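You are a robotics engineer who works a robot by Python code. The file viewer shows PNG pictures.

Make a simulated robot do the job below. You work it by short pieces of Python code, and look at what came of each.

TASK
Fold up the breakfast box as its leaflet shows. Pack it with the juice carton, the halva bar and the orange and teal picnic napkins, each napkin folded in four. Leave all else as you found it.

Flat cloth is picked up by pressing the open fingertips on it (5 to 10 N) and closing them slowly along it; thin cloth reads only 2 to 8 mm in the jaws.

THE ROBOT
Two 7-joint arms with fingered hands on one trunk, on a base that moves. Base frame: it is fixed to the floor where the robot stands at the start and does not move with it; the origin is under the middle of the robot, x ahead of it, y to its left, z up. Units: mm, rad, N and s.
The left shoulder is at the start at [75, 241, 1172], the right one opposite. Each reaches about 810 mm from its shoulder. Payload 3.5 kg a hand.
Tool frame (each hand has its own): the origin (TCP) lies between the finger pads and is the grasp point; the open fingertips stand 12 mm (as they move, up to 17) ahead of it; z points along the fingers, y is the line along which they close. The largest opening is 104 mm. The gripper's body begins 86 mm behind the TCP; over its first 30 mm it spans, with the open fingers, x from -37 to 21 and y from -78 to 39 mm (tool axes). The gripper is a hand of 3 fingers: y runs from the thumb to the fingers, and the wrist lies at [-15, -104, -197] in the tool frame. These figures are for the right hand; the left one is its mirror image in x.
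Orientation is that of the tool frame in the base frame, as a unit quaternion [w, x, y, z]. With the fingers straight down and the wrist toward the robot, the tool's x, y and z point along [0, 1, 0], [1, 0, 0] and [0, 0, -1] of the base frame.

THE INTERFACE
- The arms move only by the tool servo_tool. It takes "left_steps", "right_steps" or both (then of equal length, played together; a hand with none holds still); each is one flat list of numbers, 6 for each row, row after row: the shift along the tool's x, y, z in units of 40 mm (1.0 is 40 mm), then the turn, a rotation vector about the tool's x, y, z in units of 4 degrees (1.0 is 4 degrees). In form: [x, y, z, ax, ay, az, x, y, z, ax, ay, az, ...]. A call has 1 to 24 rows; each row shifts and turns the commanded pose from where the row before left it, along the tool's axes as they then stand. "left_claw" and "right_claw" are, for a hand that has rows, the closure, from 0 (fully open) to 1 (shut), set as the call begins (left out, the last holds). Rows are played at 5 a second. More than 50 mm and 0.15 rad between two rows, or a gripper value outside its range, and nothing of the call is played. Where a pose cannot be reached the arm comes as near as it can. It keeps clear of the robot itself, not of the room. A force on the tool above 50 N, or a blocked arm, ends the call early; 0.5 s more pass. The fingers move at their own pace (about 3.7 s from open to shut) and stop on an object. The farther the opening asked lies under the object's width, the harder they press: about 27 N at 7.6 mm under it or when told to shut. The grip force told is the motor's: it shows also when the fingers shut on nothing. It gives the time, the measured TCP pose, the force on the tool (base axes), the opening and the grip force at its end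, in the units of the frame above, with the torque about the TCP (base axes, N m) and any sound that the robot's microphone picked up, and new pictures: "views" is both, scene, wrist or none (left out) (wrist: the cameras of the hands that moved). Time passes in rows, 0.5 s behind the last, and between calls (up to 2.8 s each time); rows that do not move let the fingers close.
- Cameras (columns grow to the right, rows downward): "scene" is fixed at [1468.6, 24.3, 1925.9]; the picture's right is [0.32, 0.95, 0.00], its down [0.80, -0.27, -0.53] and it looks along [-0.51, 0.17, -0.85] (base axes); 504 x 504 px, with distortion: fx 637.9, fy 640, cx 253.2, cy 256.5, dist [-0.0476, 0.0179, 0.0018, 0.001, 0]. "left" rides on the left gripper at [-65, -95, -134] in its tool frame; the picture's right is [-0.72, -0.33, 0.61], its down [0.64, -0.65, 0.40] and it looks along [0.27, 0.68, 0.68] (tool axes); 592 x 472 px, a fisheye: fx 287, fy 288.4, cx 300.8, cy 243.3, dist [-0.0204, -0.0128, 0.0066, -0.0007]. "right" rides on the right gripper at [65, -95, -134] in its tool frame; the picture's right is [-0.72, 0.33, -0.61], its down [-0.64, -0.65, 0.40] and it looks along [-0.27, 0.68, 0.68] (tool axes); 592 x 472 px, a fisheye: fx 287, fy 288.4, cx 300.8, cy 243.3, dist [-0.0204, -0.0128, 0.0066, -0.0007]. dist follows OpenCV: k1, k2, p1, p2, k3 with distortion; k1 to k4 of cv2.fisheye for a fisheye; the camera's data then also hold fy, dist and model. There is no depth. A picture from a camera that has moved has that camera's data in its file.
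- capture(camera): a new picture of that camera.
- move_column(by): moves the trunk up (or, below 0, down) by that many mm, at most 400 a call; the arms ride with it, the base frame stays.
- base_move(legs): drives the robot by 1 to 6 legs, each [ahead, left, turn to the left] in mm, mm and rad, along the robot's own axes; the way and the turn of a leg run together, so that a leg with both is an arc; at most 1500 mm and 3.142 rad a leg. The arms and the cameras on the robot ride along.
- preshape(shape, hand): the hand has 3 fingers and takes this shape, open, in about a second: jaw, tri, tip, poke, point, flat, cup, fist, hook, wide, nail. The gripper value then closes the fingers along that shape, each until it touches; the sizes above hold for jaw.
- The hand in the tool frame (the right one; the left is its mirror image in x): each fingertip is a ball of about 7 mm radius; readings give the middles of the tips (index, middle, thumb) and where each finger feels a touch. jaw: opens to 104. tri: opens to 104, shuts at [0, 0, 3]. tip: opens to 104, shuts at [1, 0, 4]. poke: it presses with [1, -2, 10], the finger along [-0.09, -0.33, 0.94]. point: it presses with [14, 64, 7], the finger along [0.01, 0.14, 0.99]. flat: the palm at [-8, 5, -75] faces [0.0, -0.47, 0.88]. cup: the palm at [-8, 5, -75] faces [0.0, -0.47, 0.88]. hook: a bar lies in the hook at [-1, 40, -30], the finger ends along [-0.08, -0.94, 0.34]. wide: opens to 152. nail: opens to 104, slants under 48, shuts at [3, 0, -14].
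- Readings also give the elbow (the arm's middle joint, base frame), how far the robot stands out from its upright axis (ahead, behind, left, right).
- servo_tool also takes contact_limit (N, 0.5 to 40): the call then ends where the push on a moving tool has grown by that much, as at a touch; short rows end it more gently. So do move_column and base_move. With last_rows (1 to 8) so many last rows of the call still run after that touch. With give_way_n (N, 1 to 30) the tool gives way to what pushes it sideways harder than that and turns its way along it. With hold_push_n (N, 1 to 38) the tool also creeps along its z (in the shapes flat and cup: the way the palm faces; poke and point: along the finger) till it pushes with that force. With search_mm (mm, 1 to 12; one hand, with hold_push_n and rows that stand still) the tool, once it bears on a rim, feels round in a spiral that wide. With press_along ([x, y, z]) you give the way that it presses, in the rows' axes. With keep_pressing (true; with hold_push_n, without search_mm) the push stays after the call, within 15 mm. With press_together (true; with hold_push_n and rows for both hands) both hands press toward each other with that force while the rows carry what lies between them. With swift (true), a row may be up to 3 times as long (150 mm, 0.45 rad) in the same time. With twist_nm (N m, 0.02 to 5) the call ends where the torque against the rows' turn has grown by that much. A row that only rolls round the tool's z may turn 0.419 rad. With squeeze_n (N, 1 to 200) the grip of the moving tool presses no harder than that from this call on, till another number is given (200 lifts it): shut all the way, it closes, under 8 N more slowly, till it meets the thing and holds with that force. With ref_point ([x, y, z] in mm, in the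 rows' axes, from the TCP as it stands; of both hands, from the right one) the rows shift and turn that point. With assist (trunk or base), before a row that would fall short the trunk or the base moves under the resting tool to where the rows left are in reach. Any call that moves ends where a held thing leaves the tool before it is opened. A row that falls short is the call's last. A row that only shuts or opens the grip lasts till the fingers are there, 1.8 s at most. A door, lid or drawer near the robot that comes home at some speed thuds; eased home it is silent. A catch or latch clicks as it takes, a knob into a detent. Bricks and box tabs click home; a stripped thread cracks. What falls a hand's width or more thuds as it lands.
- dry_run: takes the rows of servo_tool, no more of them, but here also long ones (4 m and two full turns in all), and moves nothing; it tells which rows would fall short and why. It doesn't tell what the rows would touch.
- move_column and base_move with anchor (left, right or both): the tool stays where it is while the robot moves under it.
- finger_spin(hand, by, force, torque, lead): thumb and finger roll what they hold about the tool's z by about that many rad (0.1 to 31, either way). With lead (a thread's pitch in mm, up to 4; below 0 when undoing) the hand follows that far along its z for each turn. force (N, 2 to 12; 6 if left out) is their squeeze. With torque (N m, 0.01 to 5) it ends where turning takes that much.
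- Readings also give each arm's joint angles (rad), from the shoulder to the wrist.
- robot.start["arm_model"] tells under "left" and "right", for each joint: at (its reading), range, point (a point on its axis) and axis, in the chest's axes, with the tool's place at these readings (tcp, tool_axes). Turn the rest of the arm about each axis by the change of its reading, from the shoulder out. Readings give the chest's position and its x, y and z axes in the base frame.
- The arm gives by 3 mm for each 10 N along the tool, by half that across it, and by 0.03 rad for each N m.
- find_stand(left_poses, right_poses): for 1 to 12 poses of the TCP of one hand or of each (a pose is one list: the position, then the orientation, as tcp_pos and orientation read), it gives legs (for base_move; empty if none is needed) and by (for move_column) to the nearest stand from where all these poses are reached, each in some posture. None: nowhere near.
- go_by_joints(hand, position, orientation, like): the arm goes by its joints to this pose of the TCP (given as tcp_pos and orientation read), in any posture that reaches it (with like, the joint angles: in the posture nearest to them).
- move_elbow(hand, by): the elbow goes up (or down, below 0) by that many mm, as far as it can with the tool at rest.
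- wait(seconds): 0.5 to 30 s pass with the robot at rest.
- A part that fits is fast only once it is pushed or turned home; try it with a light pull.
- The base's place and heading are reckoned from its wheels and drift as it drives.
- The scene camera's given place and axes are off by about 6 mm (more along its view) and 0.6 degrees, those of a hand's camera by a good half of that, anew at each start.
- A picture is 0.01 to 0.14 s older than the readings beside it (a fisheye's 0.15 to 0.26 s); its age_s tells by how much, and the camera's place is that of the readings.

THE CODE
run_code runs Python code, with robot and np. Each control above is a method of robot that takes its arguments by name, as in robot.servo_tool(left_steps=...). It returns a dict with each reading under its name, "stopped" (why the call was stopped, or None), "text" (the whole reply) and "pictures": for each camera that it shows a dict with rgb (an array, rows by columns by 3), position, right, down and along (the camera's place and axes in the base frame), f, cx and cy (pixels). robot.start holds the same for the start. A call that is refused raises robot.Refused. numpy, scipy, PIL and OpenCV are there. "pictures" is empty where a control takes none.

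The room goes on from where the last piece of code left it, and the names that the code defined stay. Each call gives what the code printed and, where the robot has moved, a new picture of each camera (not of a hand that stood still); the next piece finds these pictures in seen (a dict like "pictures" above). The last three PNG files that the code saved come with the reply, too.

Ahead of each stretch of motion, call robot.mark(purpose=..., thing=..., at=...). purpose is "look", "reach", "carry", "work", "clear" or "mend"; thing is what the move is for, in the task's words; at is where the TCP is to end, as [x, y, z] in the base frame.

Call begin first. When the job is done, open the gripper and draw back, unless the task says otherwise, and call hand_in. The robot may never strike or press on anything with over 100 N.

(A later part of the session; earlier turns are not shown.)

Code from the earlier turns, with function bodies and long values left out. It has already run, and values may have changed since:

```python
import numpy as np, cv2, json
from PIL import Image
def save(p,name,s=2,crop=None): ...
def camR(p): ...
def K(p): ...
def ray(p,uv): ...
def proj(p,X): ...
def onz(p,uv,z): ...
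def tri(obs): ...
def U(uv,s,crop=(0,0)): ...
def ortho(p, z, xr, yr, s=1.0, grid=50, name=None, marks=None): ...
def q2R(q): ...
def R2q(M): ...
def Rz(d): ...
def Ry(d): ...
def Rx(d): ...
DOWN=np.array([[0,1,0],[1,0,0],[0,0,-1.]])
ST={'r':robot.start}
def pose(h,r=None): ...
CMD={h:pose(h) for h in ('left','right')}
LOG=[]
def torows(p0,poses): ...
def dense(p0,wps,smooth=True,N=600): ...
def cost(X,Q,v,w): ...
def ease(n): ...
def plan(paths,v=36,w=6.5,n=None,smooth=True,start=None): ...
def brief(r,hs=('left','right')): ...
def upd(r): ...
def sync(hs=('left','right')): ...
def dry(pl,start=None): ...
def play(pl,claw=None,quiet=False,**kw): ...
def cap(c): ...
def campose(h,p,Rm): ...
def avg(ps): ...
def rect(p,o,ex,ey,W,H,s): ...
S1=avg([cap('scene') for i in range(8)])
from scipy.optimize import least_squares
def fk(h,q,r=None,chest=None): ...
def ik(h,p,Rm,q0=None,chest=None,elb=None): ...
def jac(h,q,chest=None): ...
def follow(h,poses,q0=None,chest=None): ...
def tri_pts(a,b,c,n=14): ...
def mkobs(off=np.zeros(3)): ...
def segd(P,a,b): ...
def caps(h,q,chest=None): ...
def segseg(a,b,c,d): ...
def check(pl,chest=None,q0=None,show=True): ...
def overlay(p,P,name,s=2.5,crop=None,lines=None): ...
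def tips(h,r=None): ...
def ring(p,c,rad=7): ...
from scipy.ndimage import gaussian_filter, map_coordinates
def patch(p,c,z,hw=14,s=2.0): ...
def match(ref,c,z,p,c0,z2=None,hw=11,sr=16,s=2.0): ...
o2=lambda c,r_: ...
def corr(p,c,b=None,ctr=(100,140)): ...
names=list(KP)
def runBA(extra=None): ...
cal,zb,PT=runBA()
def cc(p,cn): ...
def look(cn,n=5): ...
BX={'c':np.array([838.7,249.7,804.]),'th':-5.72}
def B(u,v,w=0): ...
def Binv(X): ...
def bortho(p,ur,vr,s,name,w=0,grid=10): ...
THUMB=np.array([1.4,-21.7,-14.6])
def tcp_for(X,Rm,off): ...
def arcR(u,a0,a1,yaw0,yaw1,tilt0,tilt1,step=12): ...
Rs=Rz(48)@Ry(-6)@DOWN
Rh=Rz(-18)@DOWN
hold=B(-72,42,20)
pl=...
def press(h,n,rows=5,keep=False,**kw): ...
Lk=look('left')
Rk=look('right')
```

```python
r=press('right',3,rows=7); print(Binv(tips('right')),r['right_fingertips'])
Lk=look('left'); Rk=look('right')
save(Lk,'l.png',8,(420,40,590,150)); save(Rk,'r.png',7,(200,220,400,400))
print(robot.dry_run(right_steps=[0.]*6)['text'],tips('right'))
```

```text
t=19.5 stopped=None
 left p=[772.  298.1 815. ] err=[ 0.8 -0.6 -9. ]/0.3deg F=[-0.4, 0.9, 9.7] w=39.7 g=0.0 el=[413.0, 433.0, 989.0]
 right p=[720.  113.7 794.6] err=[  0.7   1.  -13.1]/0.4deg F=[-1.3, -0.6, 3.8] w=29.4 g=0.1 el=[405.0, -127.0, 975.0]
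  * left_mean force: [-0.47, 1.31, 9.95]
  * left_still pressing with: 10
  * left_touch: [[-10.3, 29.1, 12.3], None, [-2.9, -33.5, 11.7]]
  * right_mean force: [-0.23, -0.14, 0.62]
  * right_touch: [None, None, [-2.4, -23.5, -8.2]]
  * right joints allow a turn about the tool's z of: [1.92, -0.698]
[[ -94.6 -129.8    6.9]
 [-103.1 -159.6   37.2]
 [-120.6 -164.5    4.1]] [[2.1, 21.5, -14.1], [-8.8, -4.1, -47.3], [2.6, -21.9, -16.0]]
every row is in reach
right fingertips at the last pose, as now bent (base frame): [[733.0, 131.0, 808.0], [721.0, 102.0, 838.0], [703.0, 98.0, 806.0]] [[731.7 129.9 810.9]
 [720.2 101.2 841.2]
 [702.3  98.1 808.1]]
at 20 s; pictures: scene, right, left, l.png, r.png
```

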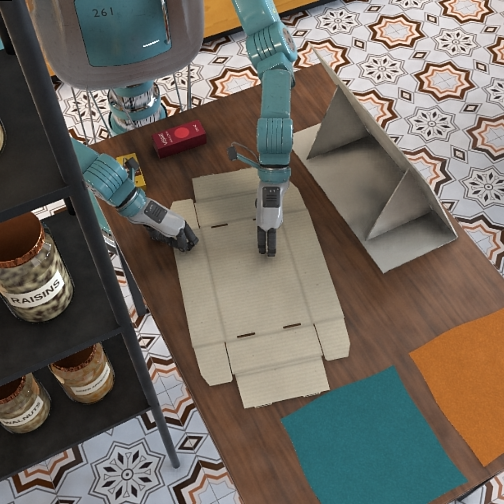

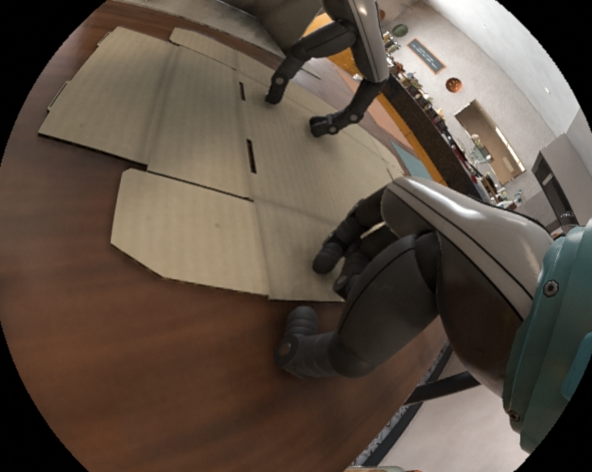

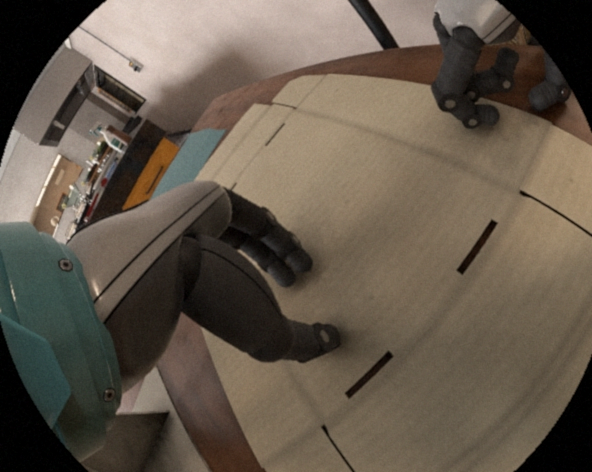

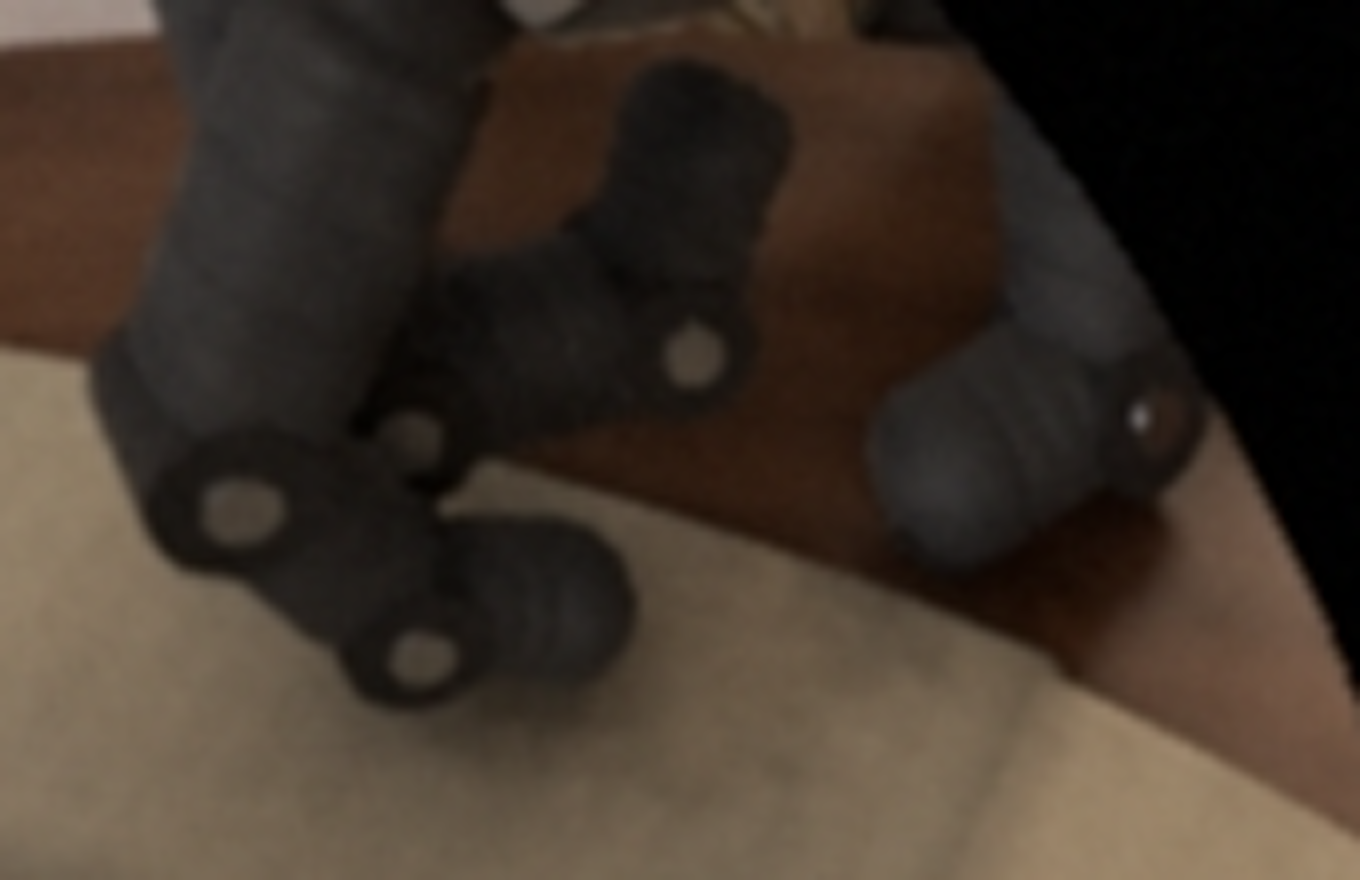

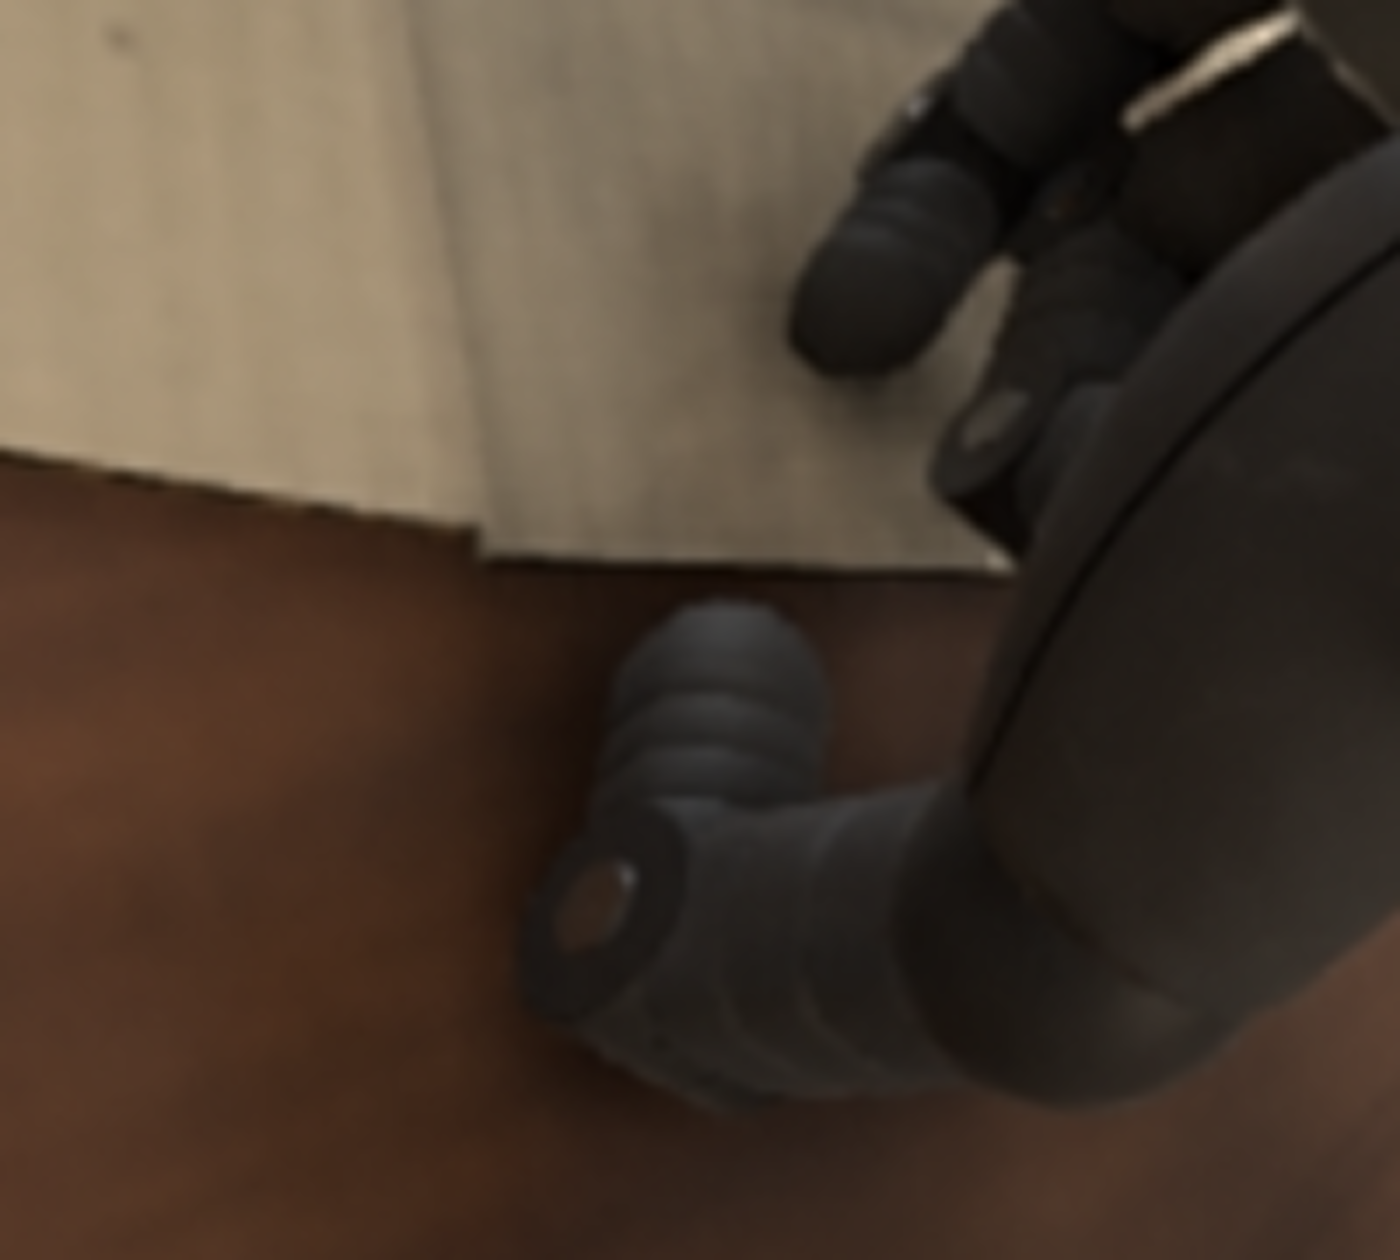

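```python
BX['c'][2]=802.7
def getcmd(h):
    ft=np.array(ST['r'][h+'_fingertips']); Rm=CMD[h][1]; est=[]
    for d in ([0,0,0],[.33,.33,.33],[.67,.67,.67]):
        t=robot.dry_run(**{h+'_steps':[float(x) for x in np.r_[Rm.T@np.array(d)/40,0,0,0]]})
        T=np.array(t[h+' fingertips at the last pose, as now bent (base frame)'])
        est.append((T-ft@Rm.T).mean(0)-d)
    CMD[h]=(np.mean(est,0),Rm); return CMD[h][0]
print(getcmd('right'),getcmd('left'))
def Bd(u,v,w=0): return Rz(BX['th'])@np.array([u,v,w],float)
def nudge(h,d,n=3,**kw):
    p,Rm=CMD[h]; return play({h:[(p+np.array(d)*(i+1)/n,Rm) for i in range(n)]},**kw)
r=nudge('right',Bd(4,8,0.5),4); print(Binv(tips('right')),r['right_fingertips'])
Lk=look('left'); Rk=look('right')
save(Lk,'l.png',8,(420,40,590,150)); save(Rk,'r.png',7,(200,220,400,400))
```

```text
[720.7 114.4 791.9] [771.  298.9 808.6]
t=20.7 stopped=None
 left p=[772.1 297.9 814.5] err=[ 1.1 -1.   5.9]/0.5deg F=[-1.4, 1.9, 11.1] w=42.2 g=0.1 el=[413.0, 433.0, 988.0]
 right p=[724.1 120.3 795.6] err=[-1.4 -1.6  3.2]/0.3deg F=[-1.3, -3.1, 3.7] w=29.4 g=0.1 el=[409.0, -120.0, 978.0]
  * left_still pressing with: 10
  * left_touch: [[-10.5, 27.9, 11.1], None, [-3.4, -32.1, 11.5]]
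  * right_touch: [None, None, [3.6, -21.7, -7.0]]
  * right joints allow a turn about the tool's z of: [1.92, -0.524]
[[ -91.1 -122.8    9.2]
 [ -99.6 -152.5   39.6]
 [-116.5 -159.5    4.9]] [[2.1, 21.5, -14.1], [-8.8, -4.1, -47.3], [0.9, -23.3, -14.5]]
at 21 s; pictures: scene, right, l.png, r.png
```

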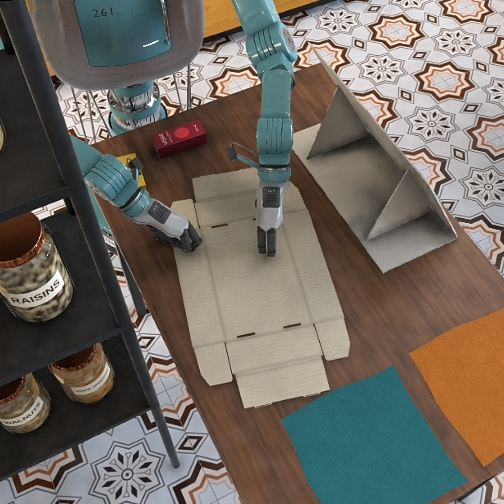

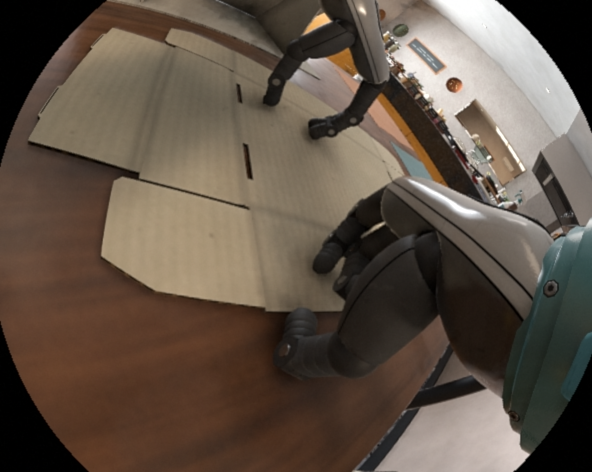

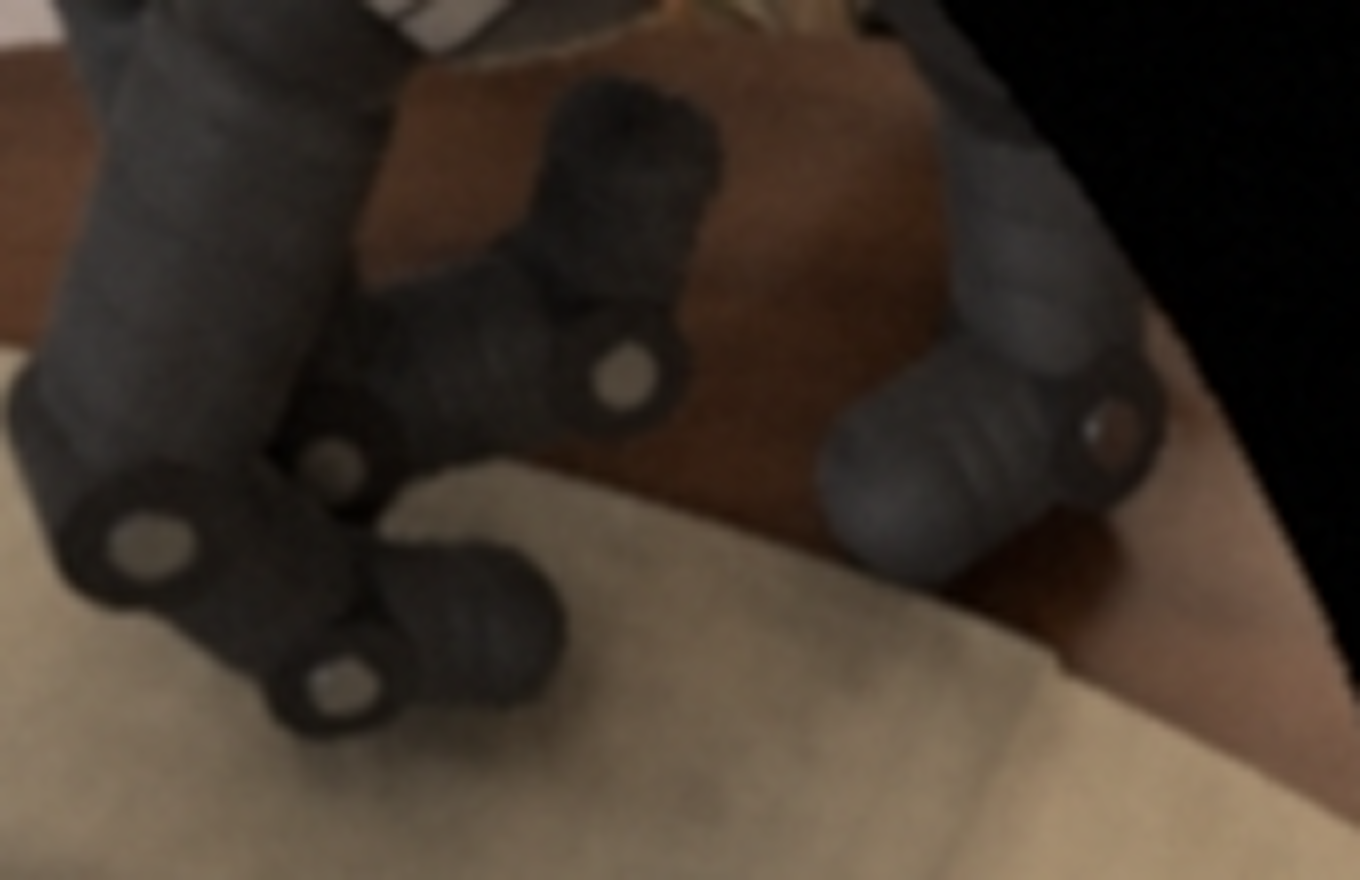

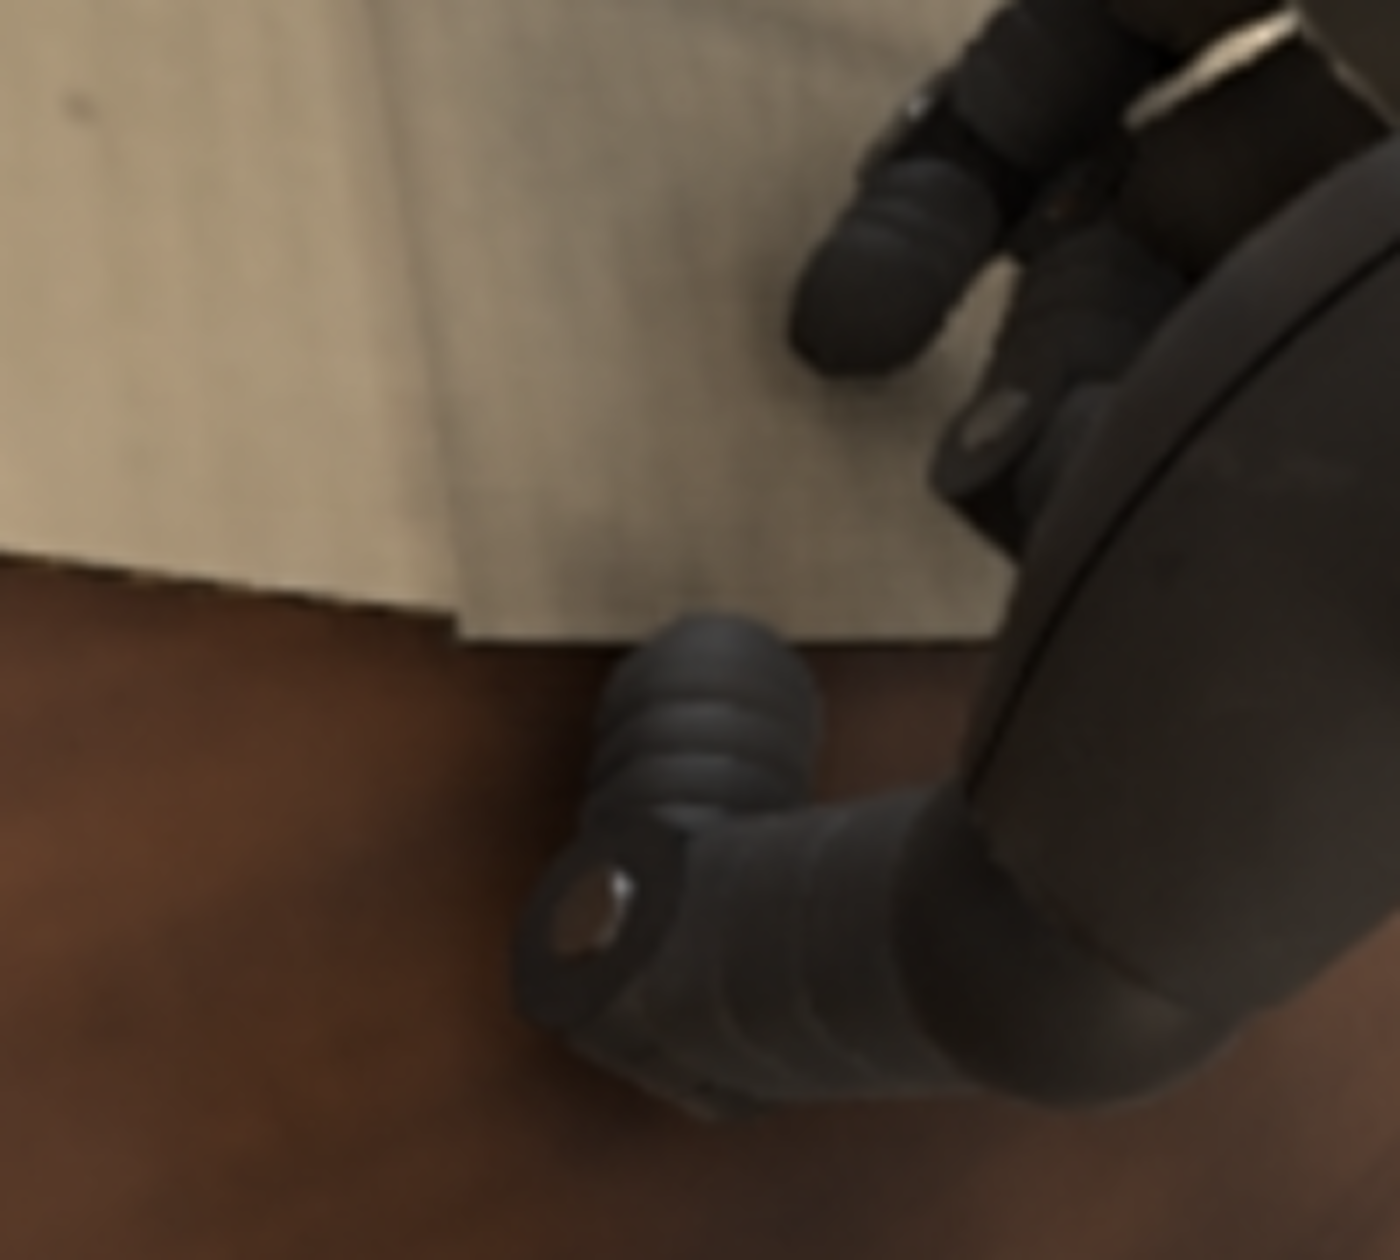

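```python
r=nudge('right',Bd(1.5,6,0.8),3); print(Binv(tips('right')),r['right_fingertips'])
Lk=look('left'); Rk=look('right')
save(Lk,'l.png',8,(420,40,590,150)); save(Rk,'r.png',7,(200,220,400,400))
```

```text
t=21.8 stopped=None
 left p=[771.7 297.9 814.6] err=[ 0.7 -1.   6. ]/0.3deg F=[-0.1, 2.1, 9.6] w=41.9 g=0.0 el=[413.0, 433.0, 989.0]
 right p=[726.6 123.2 795.7] err=[-0.9 -4.5  2.5]/0.4deg F=[-3.6, -7.4, 4.5] w=30.4 g=0.0 el=[412.0, -116.0, 981.0]
  * left_still pressing with: 10
  * left_touch: [[-8.5, 30.1, 11.3], None, [-2.8, -32.1, 11.8]]
  * right_touch: [None, None, [3.1, -23.1, -6.6]]
  * right joints allow a turn about the tool's z of: [1.745, -0.524]
[[ -88.9 -119.7    9.2]
 [ -97.3 -149.2   39.7]
 [-115.5 -157.3    4.5]] [[2.1, 21.5, -14.1], [-8.8, -4.1, -47.3], [1.3, -24.8, -14.1]]
at 22 s; pictures: scene, l.png, r.png
```

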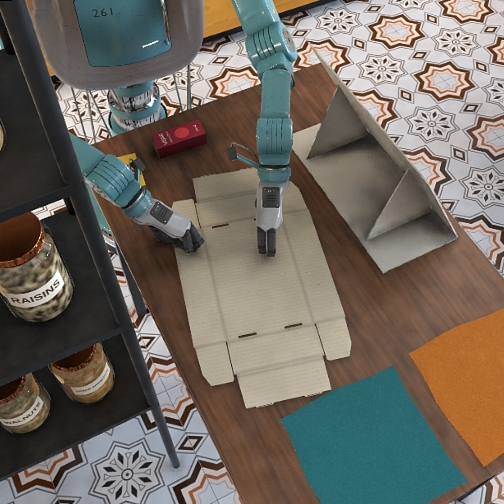

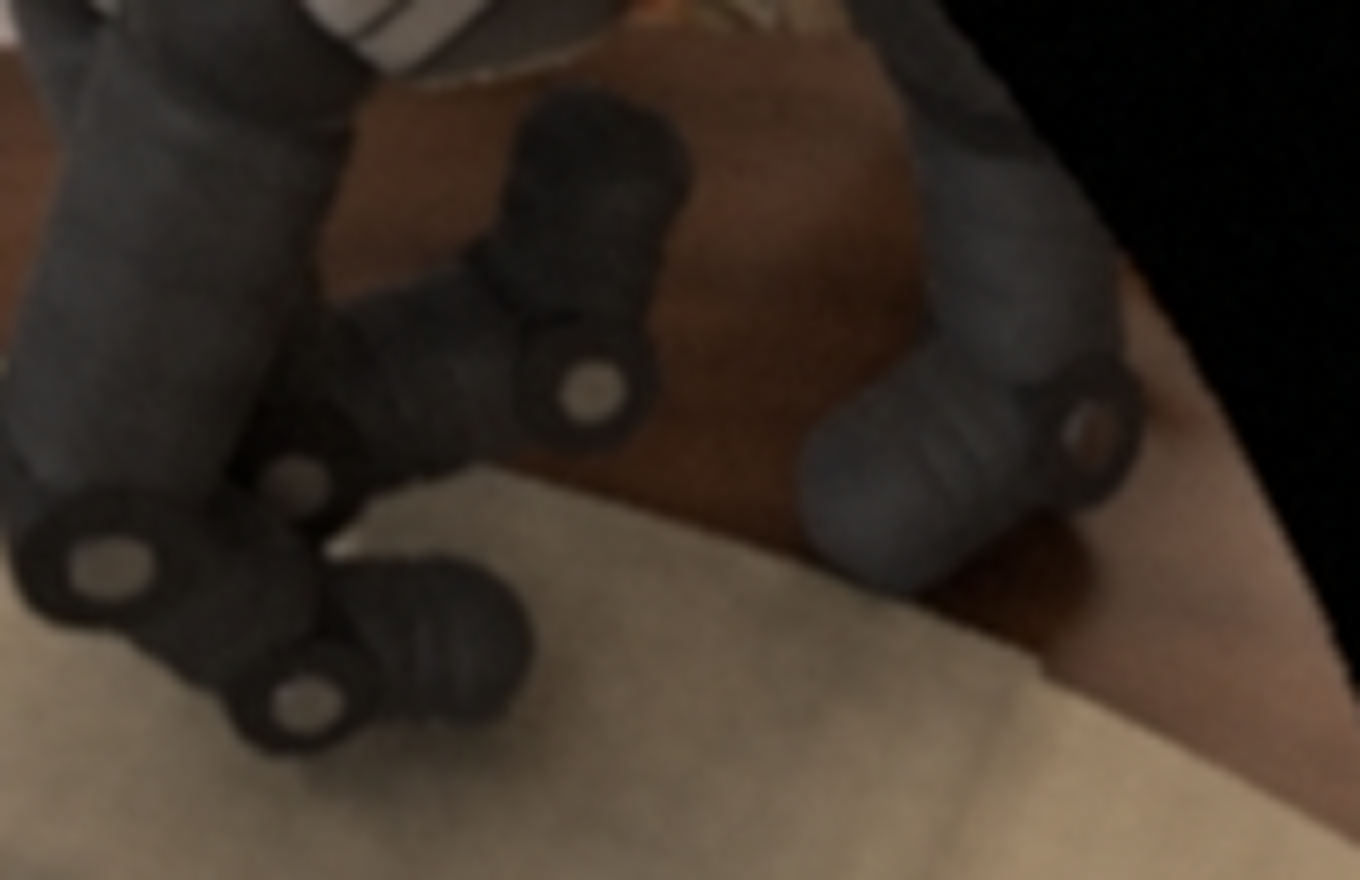

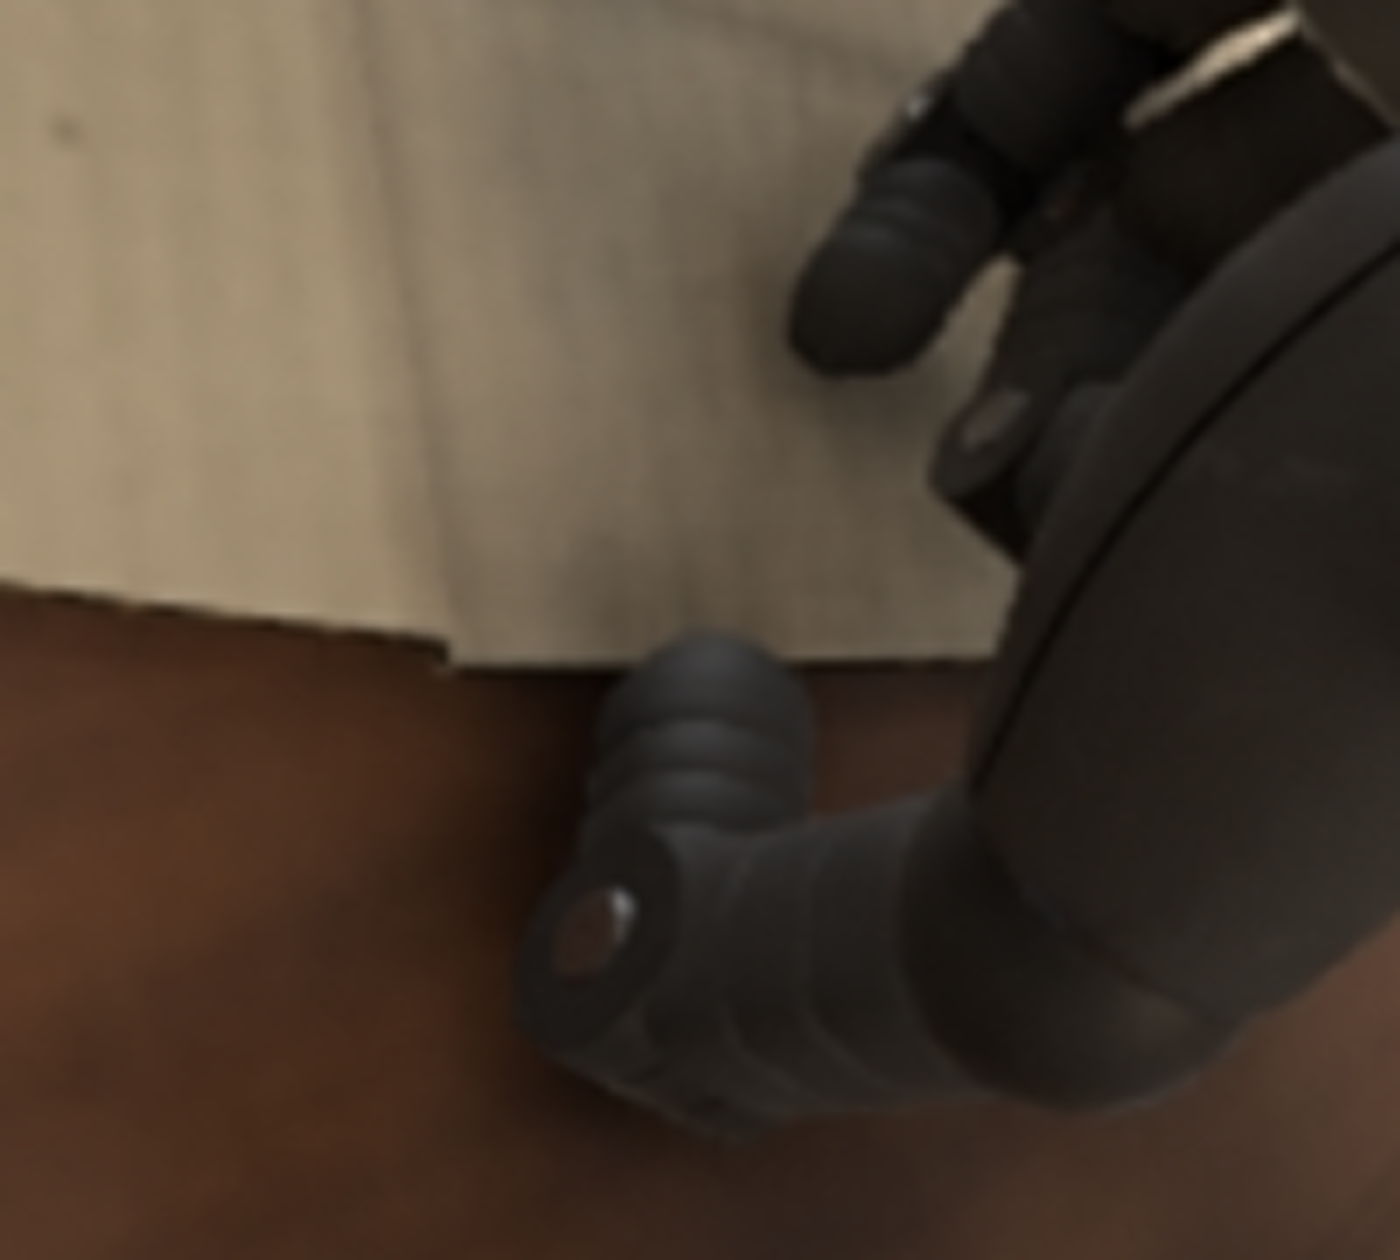

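```python
r=nudge('right',Bd(0,1.0,14),5); print(Binv(tips('right')),r['right_fingertips'])
Lk=look('left'); Rk=look('right')
save(Lk,'l.png',4,(250,20,590,250)); save(Rk,'r.png',4,(60,130,400,400))
```

```text
t=23.9 stopped=None
 left p=[772.5 298.1 814.8] err=[ 1.5 -0.8  6.2]/0.3deg F=[-1.0, 1.6, 10.5] w=41.2 g=0.0 el=[414.0, 433.0, 990.0]
 right p=[727.4 128.9 808.2] err=[-0.2  0.2  1. ]/0.3deg F=[-0.1, 0.1, -0.4] w=29.1 g=0.1 el=[414.0, -115.0, 984.0]
  * left_still pressing with: 10
  * left_touch: [[-8.5, 29.6, 11.5], None, [-3.8, -32.3, 12.1]]
  * right joints allow a turn about the tool's z of: [1.745, -0.524]
[[ -88.7 -114.    21.8]
 [ -97.2 -143.7   52.1]
 [-115.  -149.4   17.7]] [[2.1, 21.5, -14.1], [-8.8, -4.1, -47.3], [2.3, -22.8, -14.7]]
at 24 s; pictures: scene, right, l.png, r.png
```

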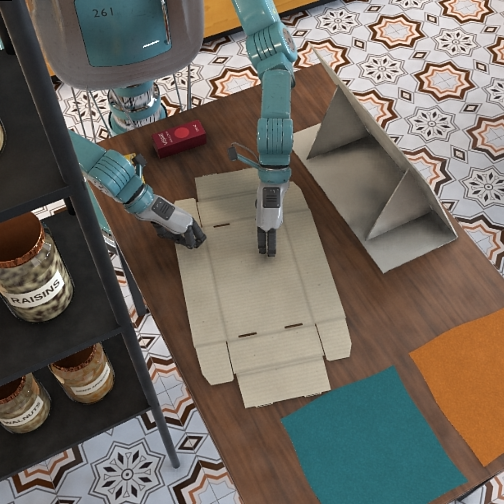

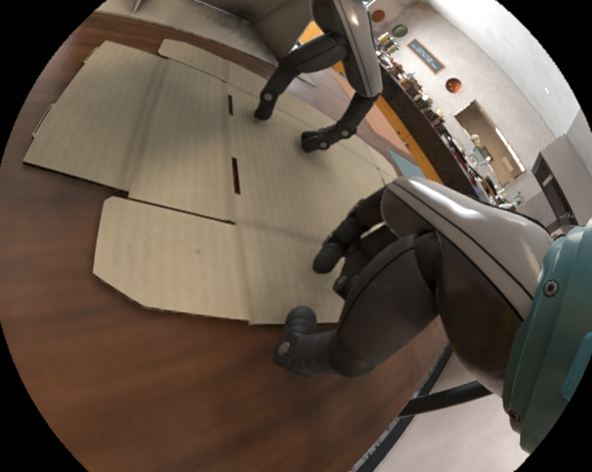

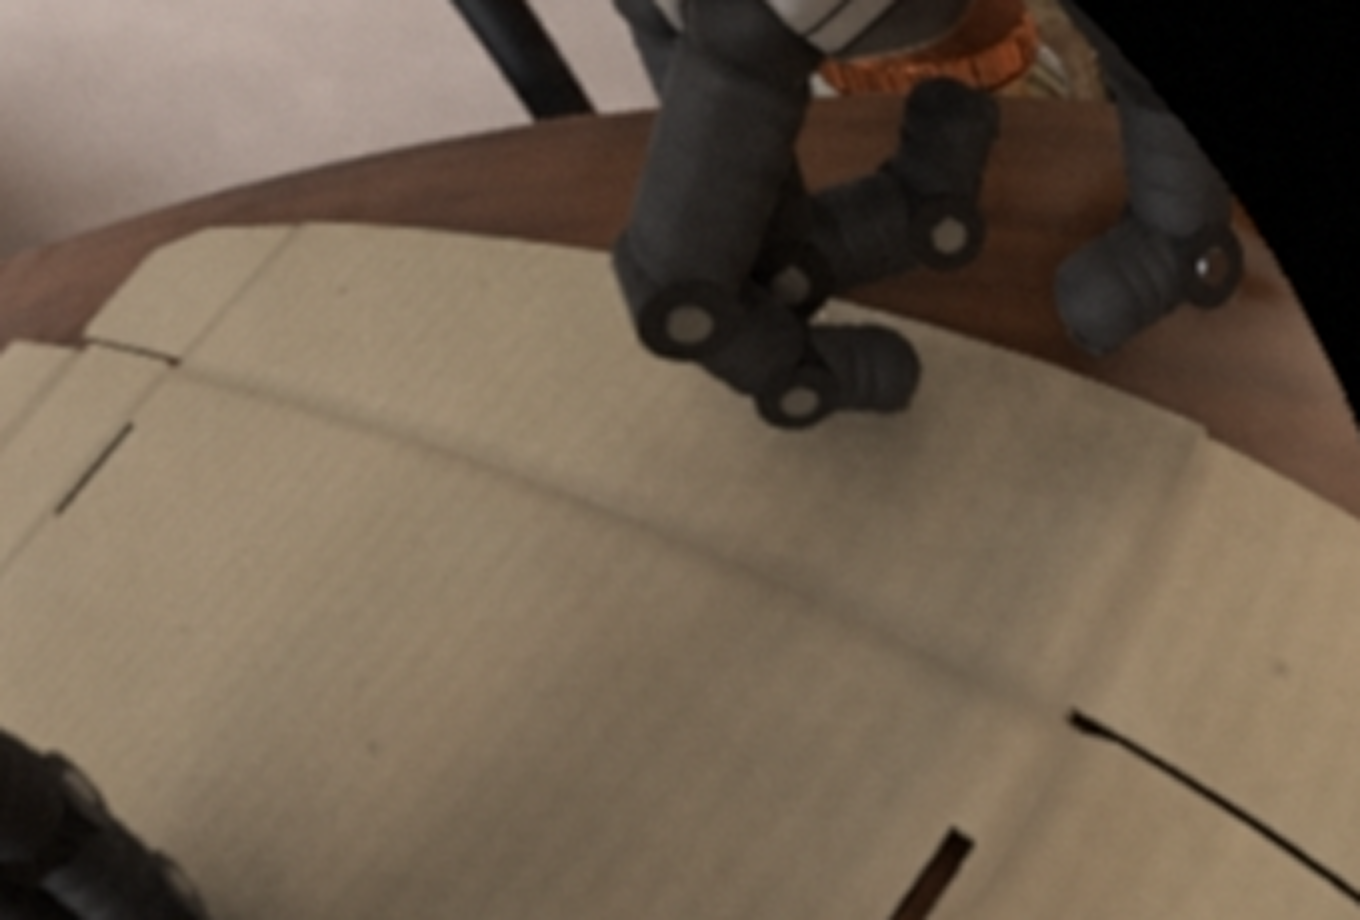

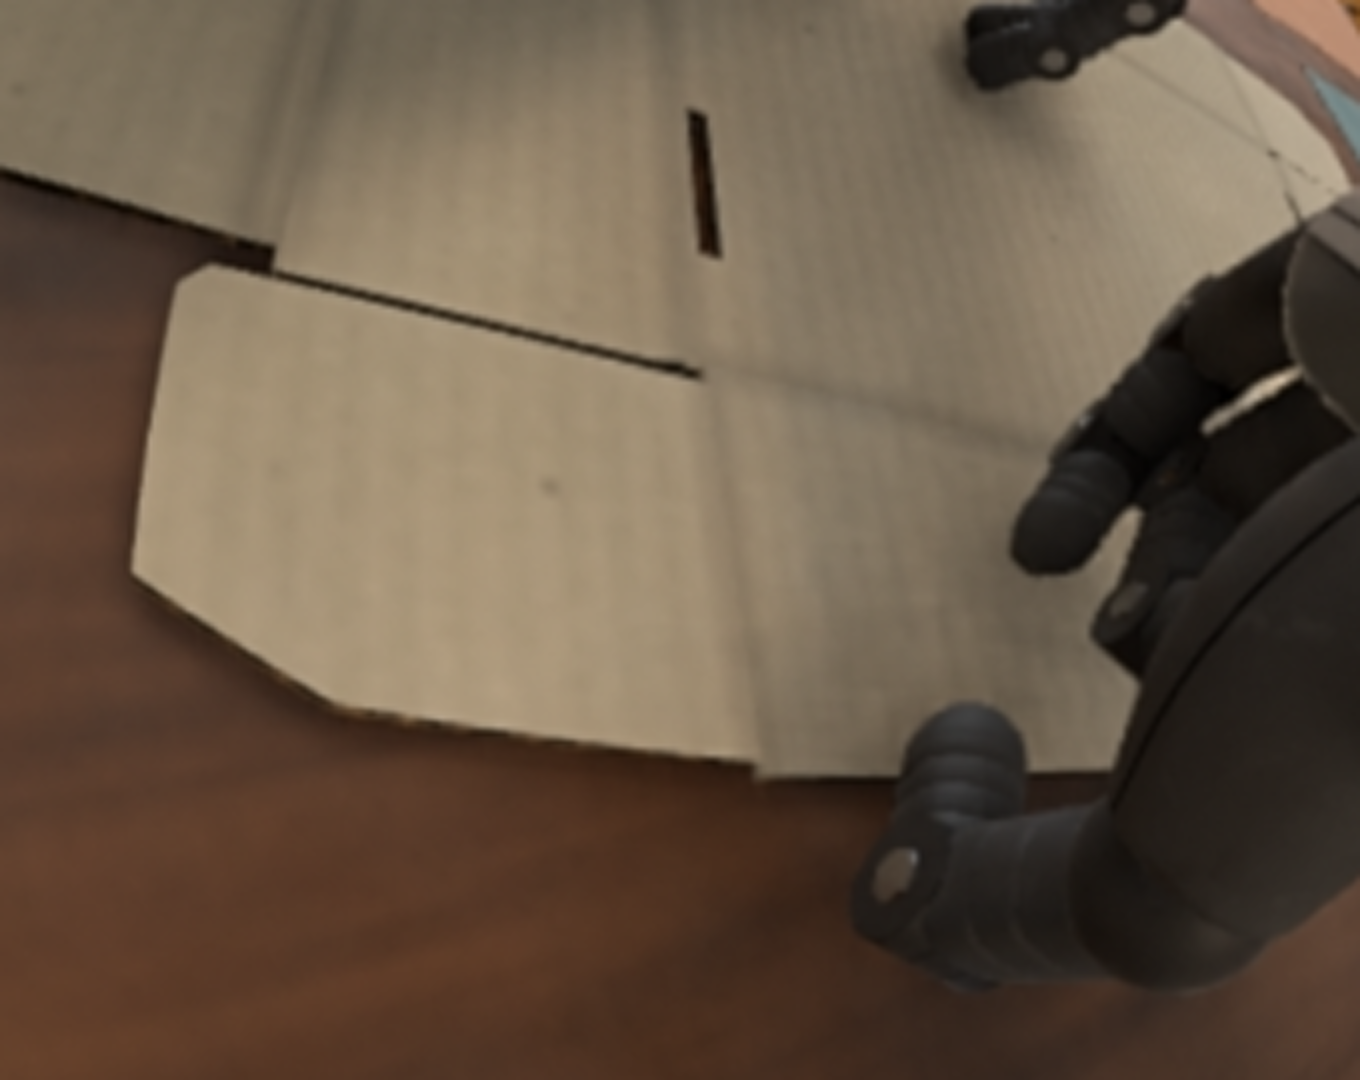

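```python
for d in LOG[-7:]: print(d['time_s'],d['left_fingertips'],d.get('left_touch'),d['left_wrist_force'],d['left_tcp_pos'])
# model of the flat blank, and a fit of its pose from floor features
FEAT={k:Rz(5.72)[:2,:2]@(PT[k]-np.array([838.7,249.7])) for k in names}
S1c=cc(S1,'scene'); REF={'c':np.array([838.7,249.7,804.1]),'th':-5.72}
def bpatch(p,bx,uv0,hw,s=2.0):
    g=np.arange(-hw,hw+1e-6,1/s); Uu,V=np.meshgrid(uv0[0]+g,uv0[1]+g,indexing='ij')
    X=bx['c']+np.c_[Uu.ravel(),V.ravel(),np.zeros(V.size)]@Rz(bx['th']).T
    uv=proj(p,X); H,W=p['rgb'].shape[:2]
    if uv.min()<1 or uv[:,0].max()>W-2 or uv[:,1].max()>H-2: return None
    return gaussian_filter(map_coordinates(p['rgb'].astype(np.float32).mean(2),[uv[:,1],uv[:,0]],order=1).reshape(V.shape),1.5).astype(np.float32)
def fitblank(views,keys=None,sr=10,thr=0.85,hw=9,apply=True):
    A=[];Bq=[]
    for p in views:
        for k in (keys or names):
            a=bpatch(S1c,REF,FEAT[k],hw); b=bpatch(p,BX,FEAT[k],hw+sr)
            if b is None: continue
            m=cv2.matchTemplate(b,a,cv2.TM_CCOEFF_NORMED); i,j=np.unravel_index(m.argmax(),m.shape)
            if m[i,j]<thr or min(i,j)==0 or max(i,j)==m.shape[0]-1: continue
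            A.append(FEAT[k]); Bq.append(B(FEAT[k][0]+i/2-sr,FEAT[k][1]+j/2-sr)[:2])
    A=np.array(A);Bq=np.array(Bq)
    s=least_squares(lambda x:(A@Rz(x[2])[:2,:2].T+x[:2]-Bq).ravel(),[BX['c'][0],BX['c'][1],BX['th']],loss='cauchy',f_scale=0.7)
    print('fit n=%d'%len(A),s.x.round(2).tolist(),'med res %.2f'%np.median(np.abs(s.fun)))
    if apply: BX['c'][:2]=s.x[:2]; BX['th']=s.x[2]
Sk=look('scene',3)
for p in (Lk,Rk,Sk): fitblank([p],apply=False)
fitblank([Lk,Rk])
Lh=look('left',16); Rh_=look('right',16)
def enh(p,crop,s,g=0.55):
    im=cv2.resize(np.ascontiguousarray(p['rgb'][crop[1]:crop[3],crop[0]:crop[2]]),None,fx=s,fy=s,interpolation=cv2.INTER_LANCZOS4).astype(float)
    return (np.clip(im/150,0,1)**g*255).astype(np.uint8)
Image.fromarray(enh(Lh,(430,60,570,140),11)).save('l.png'); Image.fromarray(enh(Rh_,(295,230,365,290),18)).save('r.png')
```

```text
14.6 [[-6.0, 27.3, 3.9], [11.2, 27.9, 4.0], [0.0, -29.4, 2.7]] None [-0.3, 0.2, 0.9] [771.0, 299.1, 823.7]
16.3 [[-6.1, 27.3, 4.5], [11.2, 27.9, 4.0], [0.0, -29.4, 2.7]] [[-10.2, 29.0, 11.6], None, [-4.3, -33.1, 12.0]] [-0.4, 0.8, 10.8] [772.0, 298.7, 814.5]
17.8 [[-6.4, 27.5, 4.7], [11.2, 27.9, 4.0], [0.1, -28.5, 1.9]] [[-9.6, 28.7, 12.7], [8.3, 26.2, 12.8], [-2.9, -33.4, 10.4]] [-0.9, 1.3, 9.7] [772.1, 298.2, 814.3]
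19.5 [[-5.7, 27.7, 5.7], [11.2, 27.9, 4.0], [-0.1, -29.1, 3.0]] [[-10.3, 29.1, 12.3], None, [-2.9, -33.5, 11.7]] [-0.4, 0.9, 9.7] [772.0, 298.1, 815.0]
20.7 [[-6.1, 27.0, 3.8], [11.2, 27.9, 4.0], [-0.9, -28.7, 2.9]] [[-10.5, 27.9, 11.1], None, [-3.4, -32.1, 11.5]] [-1.4, 1.9, 11.1] [772.1, 297.9, 814.5]
21.8 [[-5.7, 27.5, 3.9], [11.2, 27.9, 4.0], [-0.1, -28.2, 2.6]] [[-8.5, 30.1, 11.3], None, [-2.8, -32.1, 11.8]] [-0.1, 2.1, 9.6] [771.7, 297.9, 814.6]
23.9 [[-5.8, 26.6, 3.5], [11.2, 27.9, 4.0], [0.6, -29.2, 2.8]] [[-8.5, 29.6, 11.5], None, [-3.8, -32.3, 12.1]] [-1.0, 1.6, 10.5] [772.5, 298.1, 814.8]
fit n=14 [841.38, 253.43, -6.18] med res 0.36
fit n=12 [840.61, 255.82, -6.14] med res 0.63
fit n=21 [838.62, 254.03, -6.2] med res 0.22
fit n=26 [841.08, 254.39, -6.42] med res 0.72
at 24 s; pictures: l.png, r.png
```

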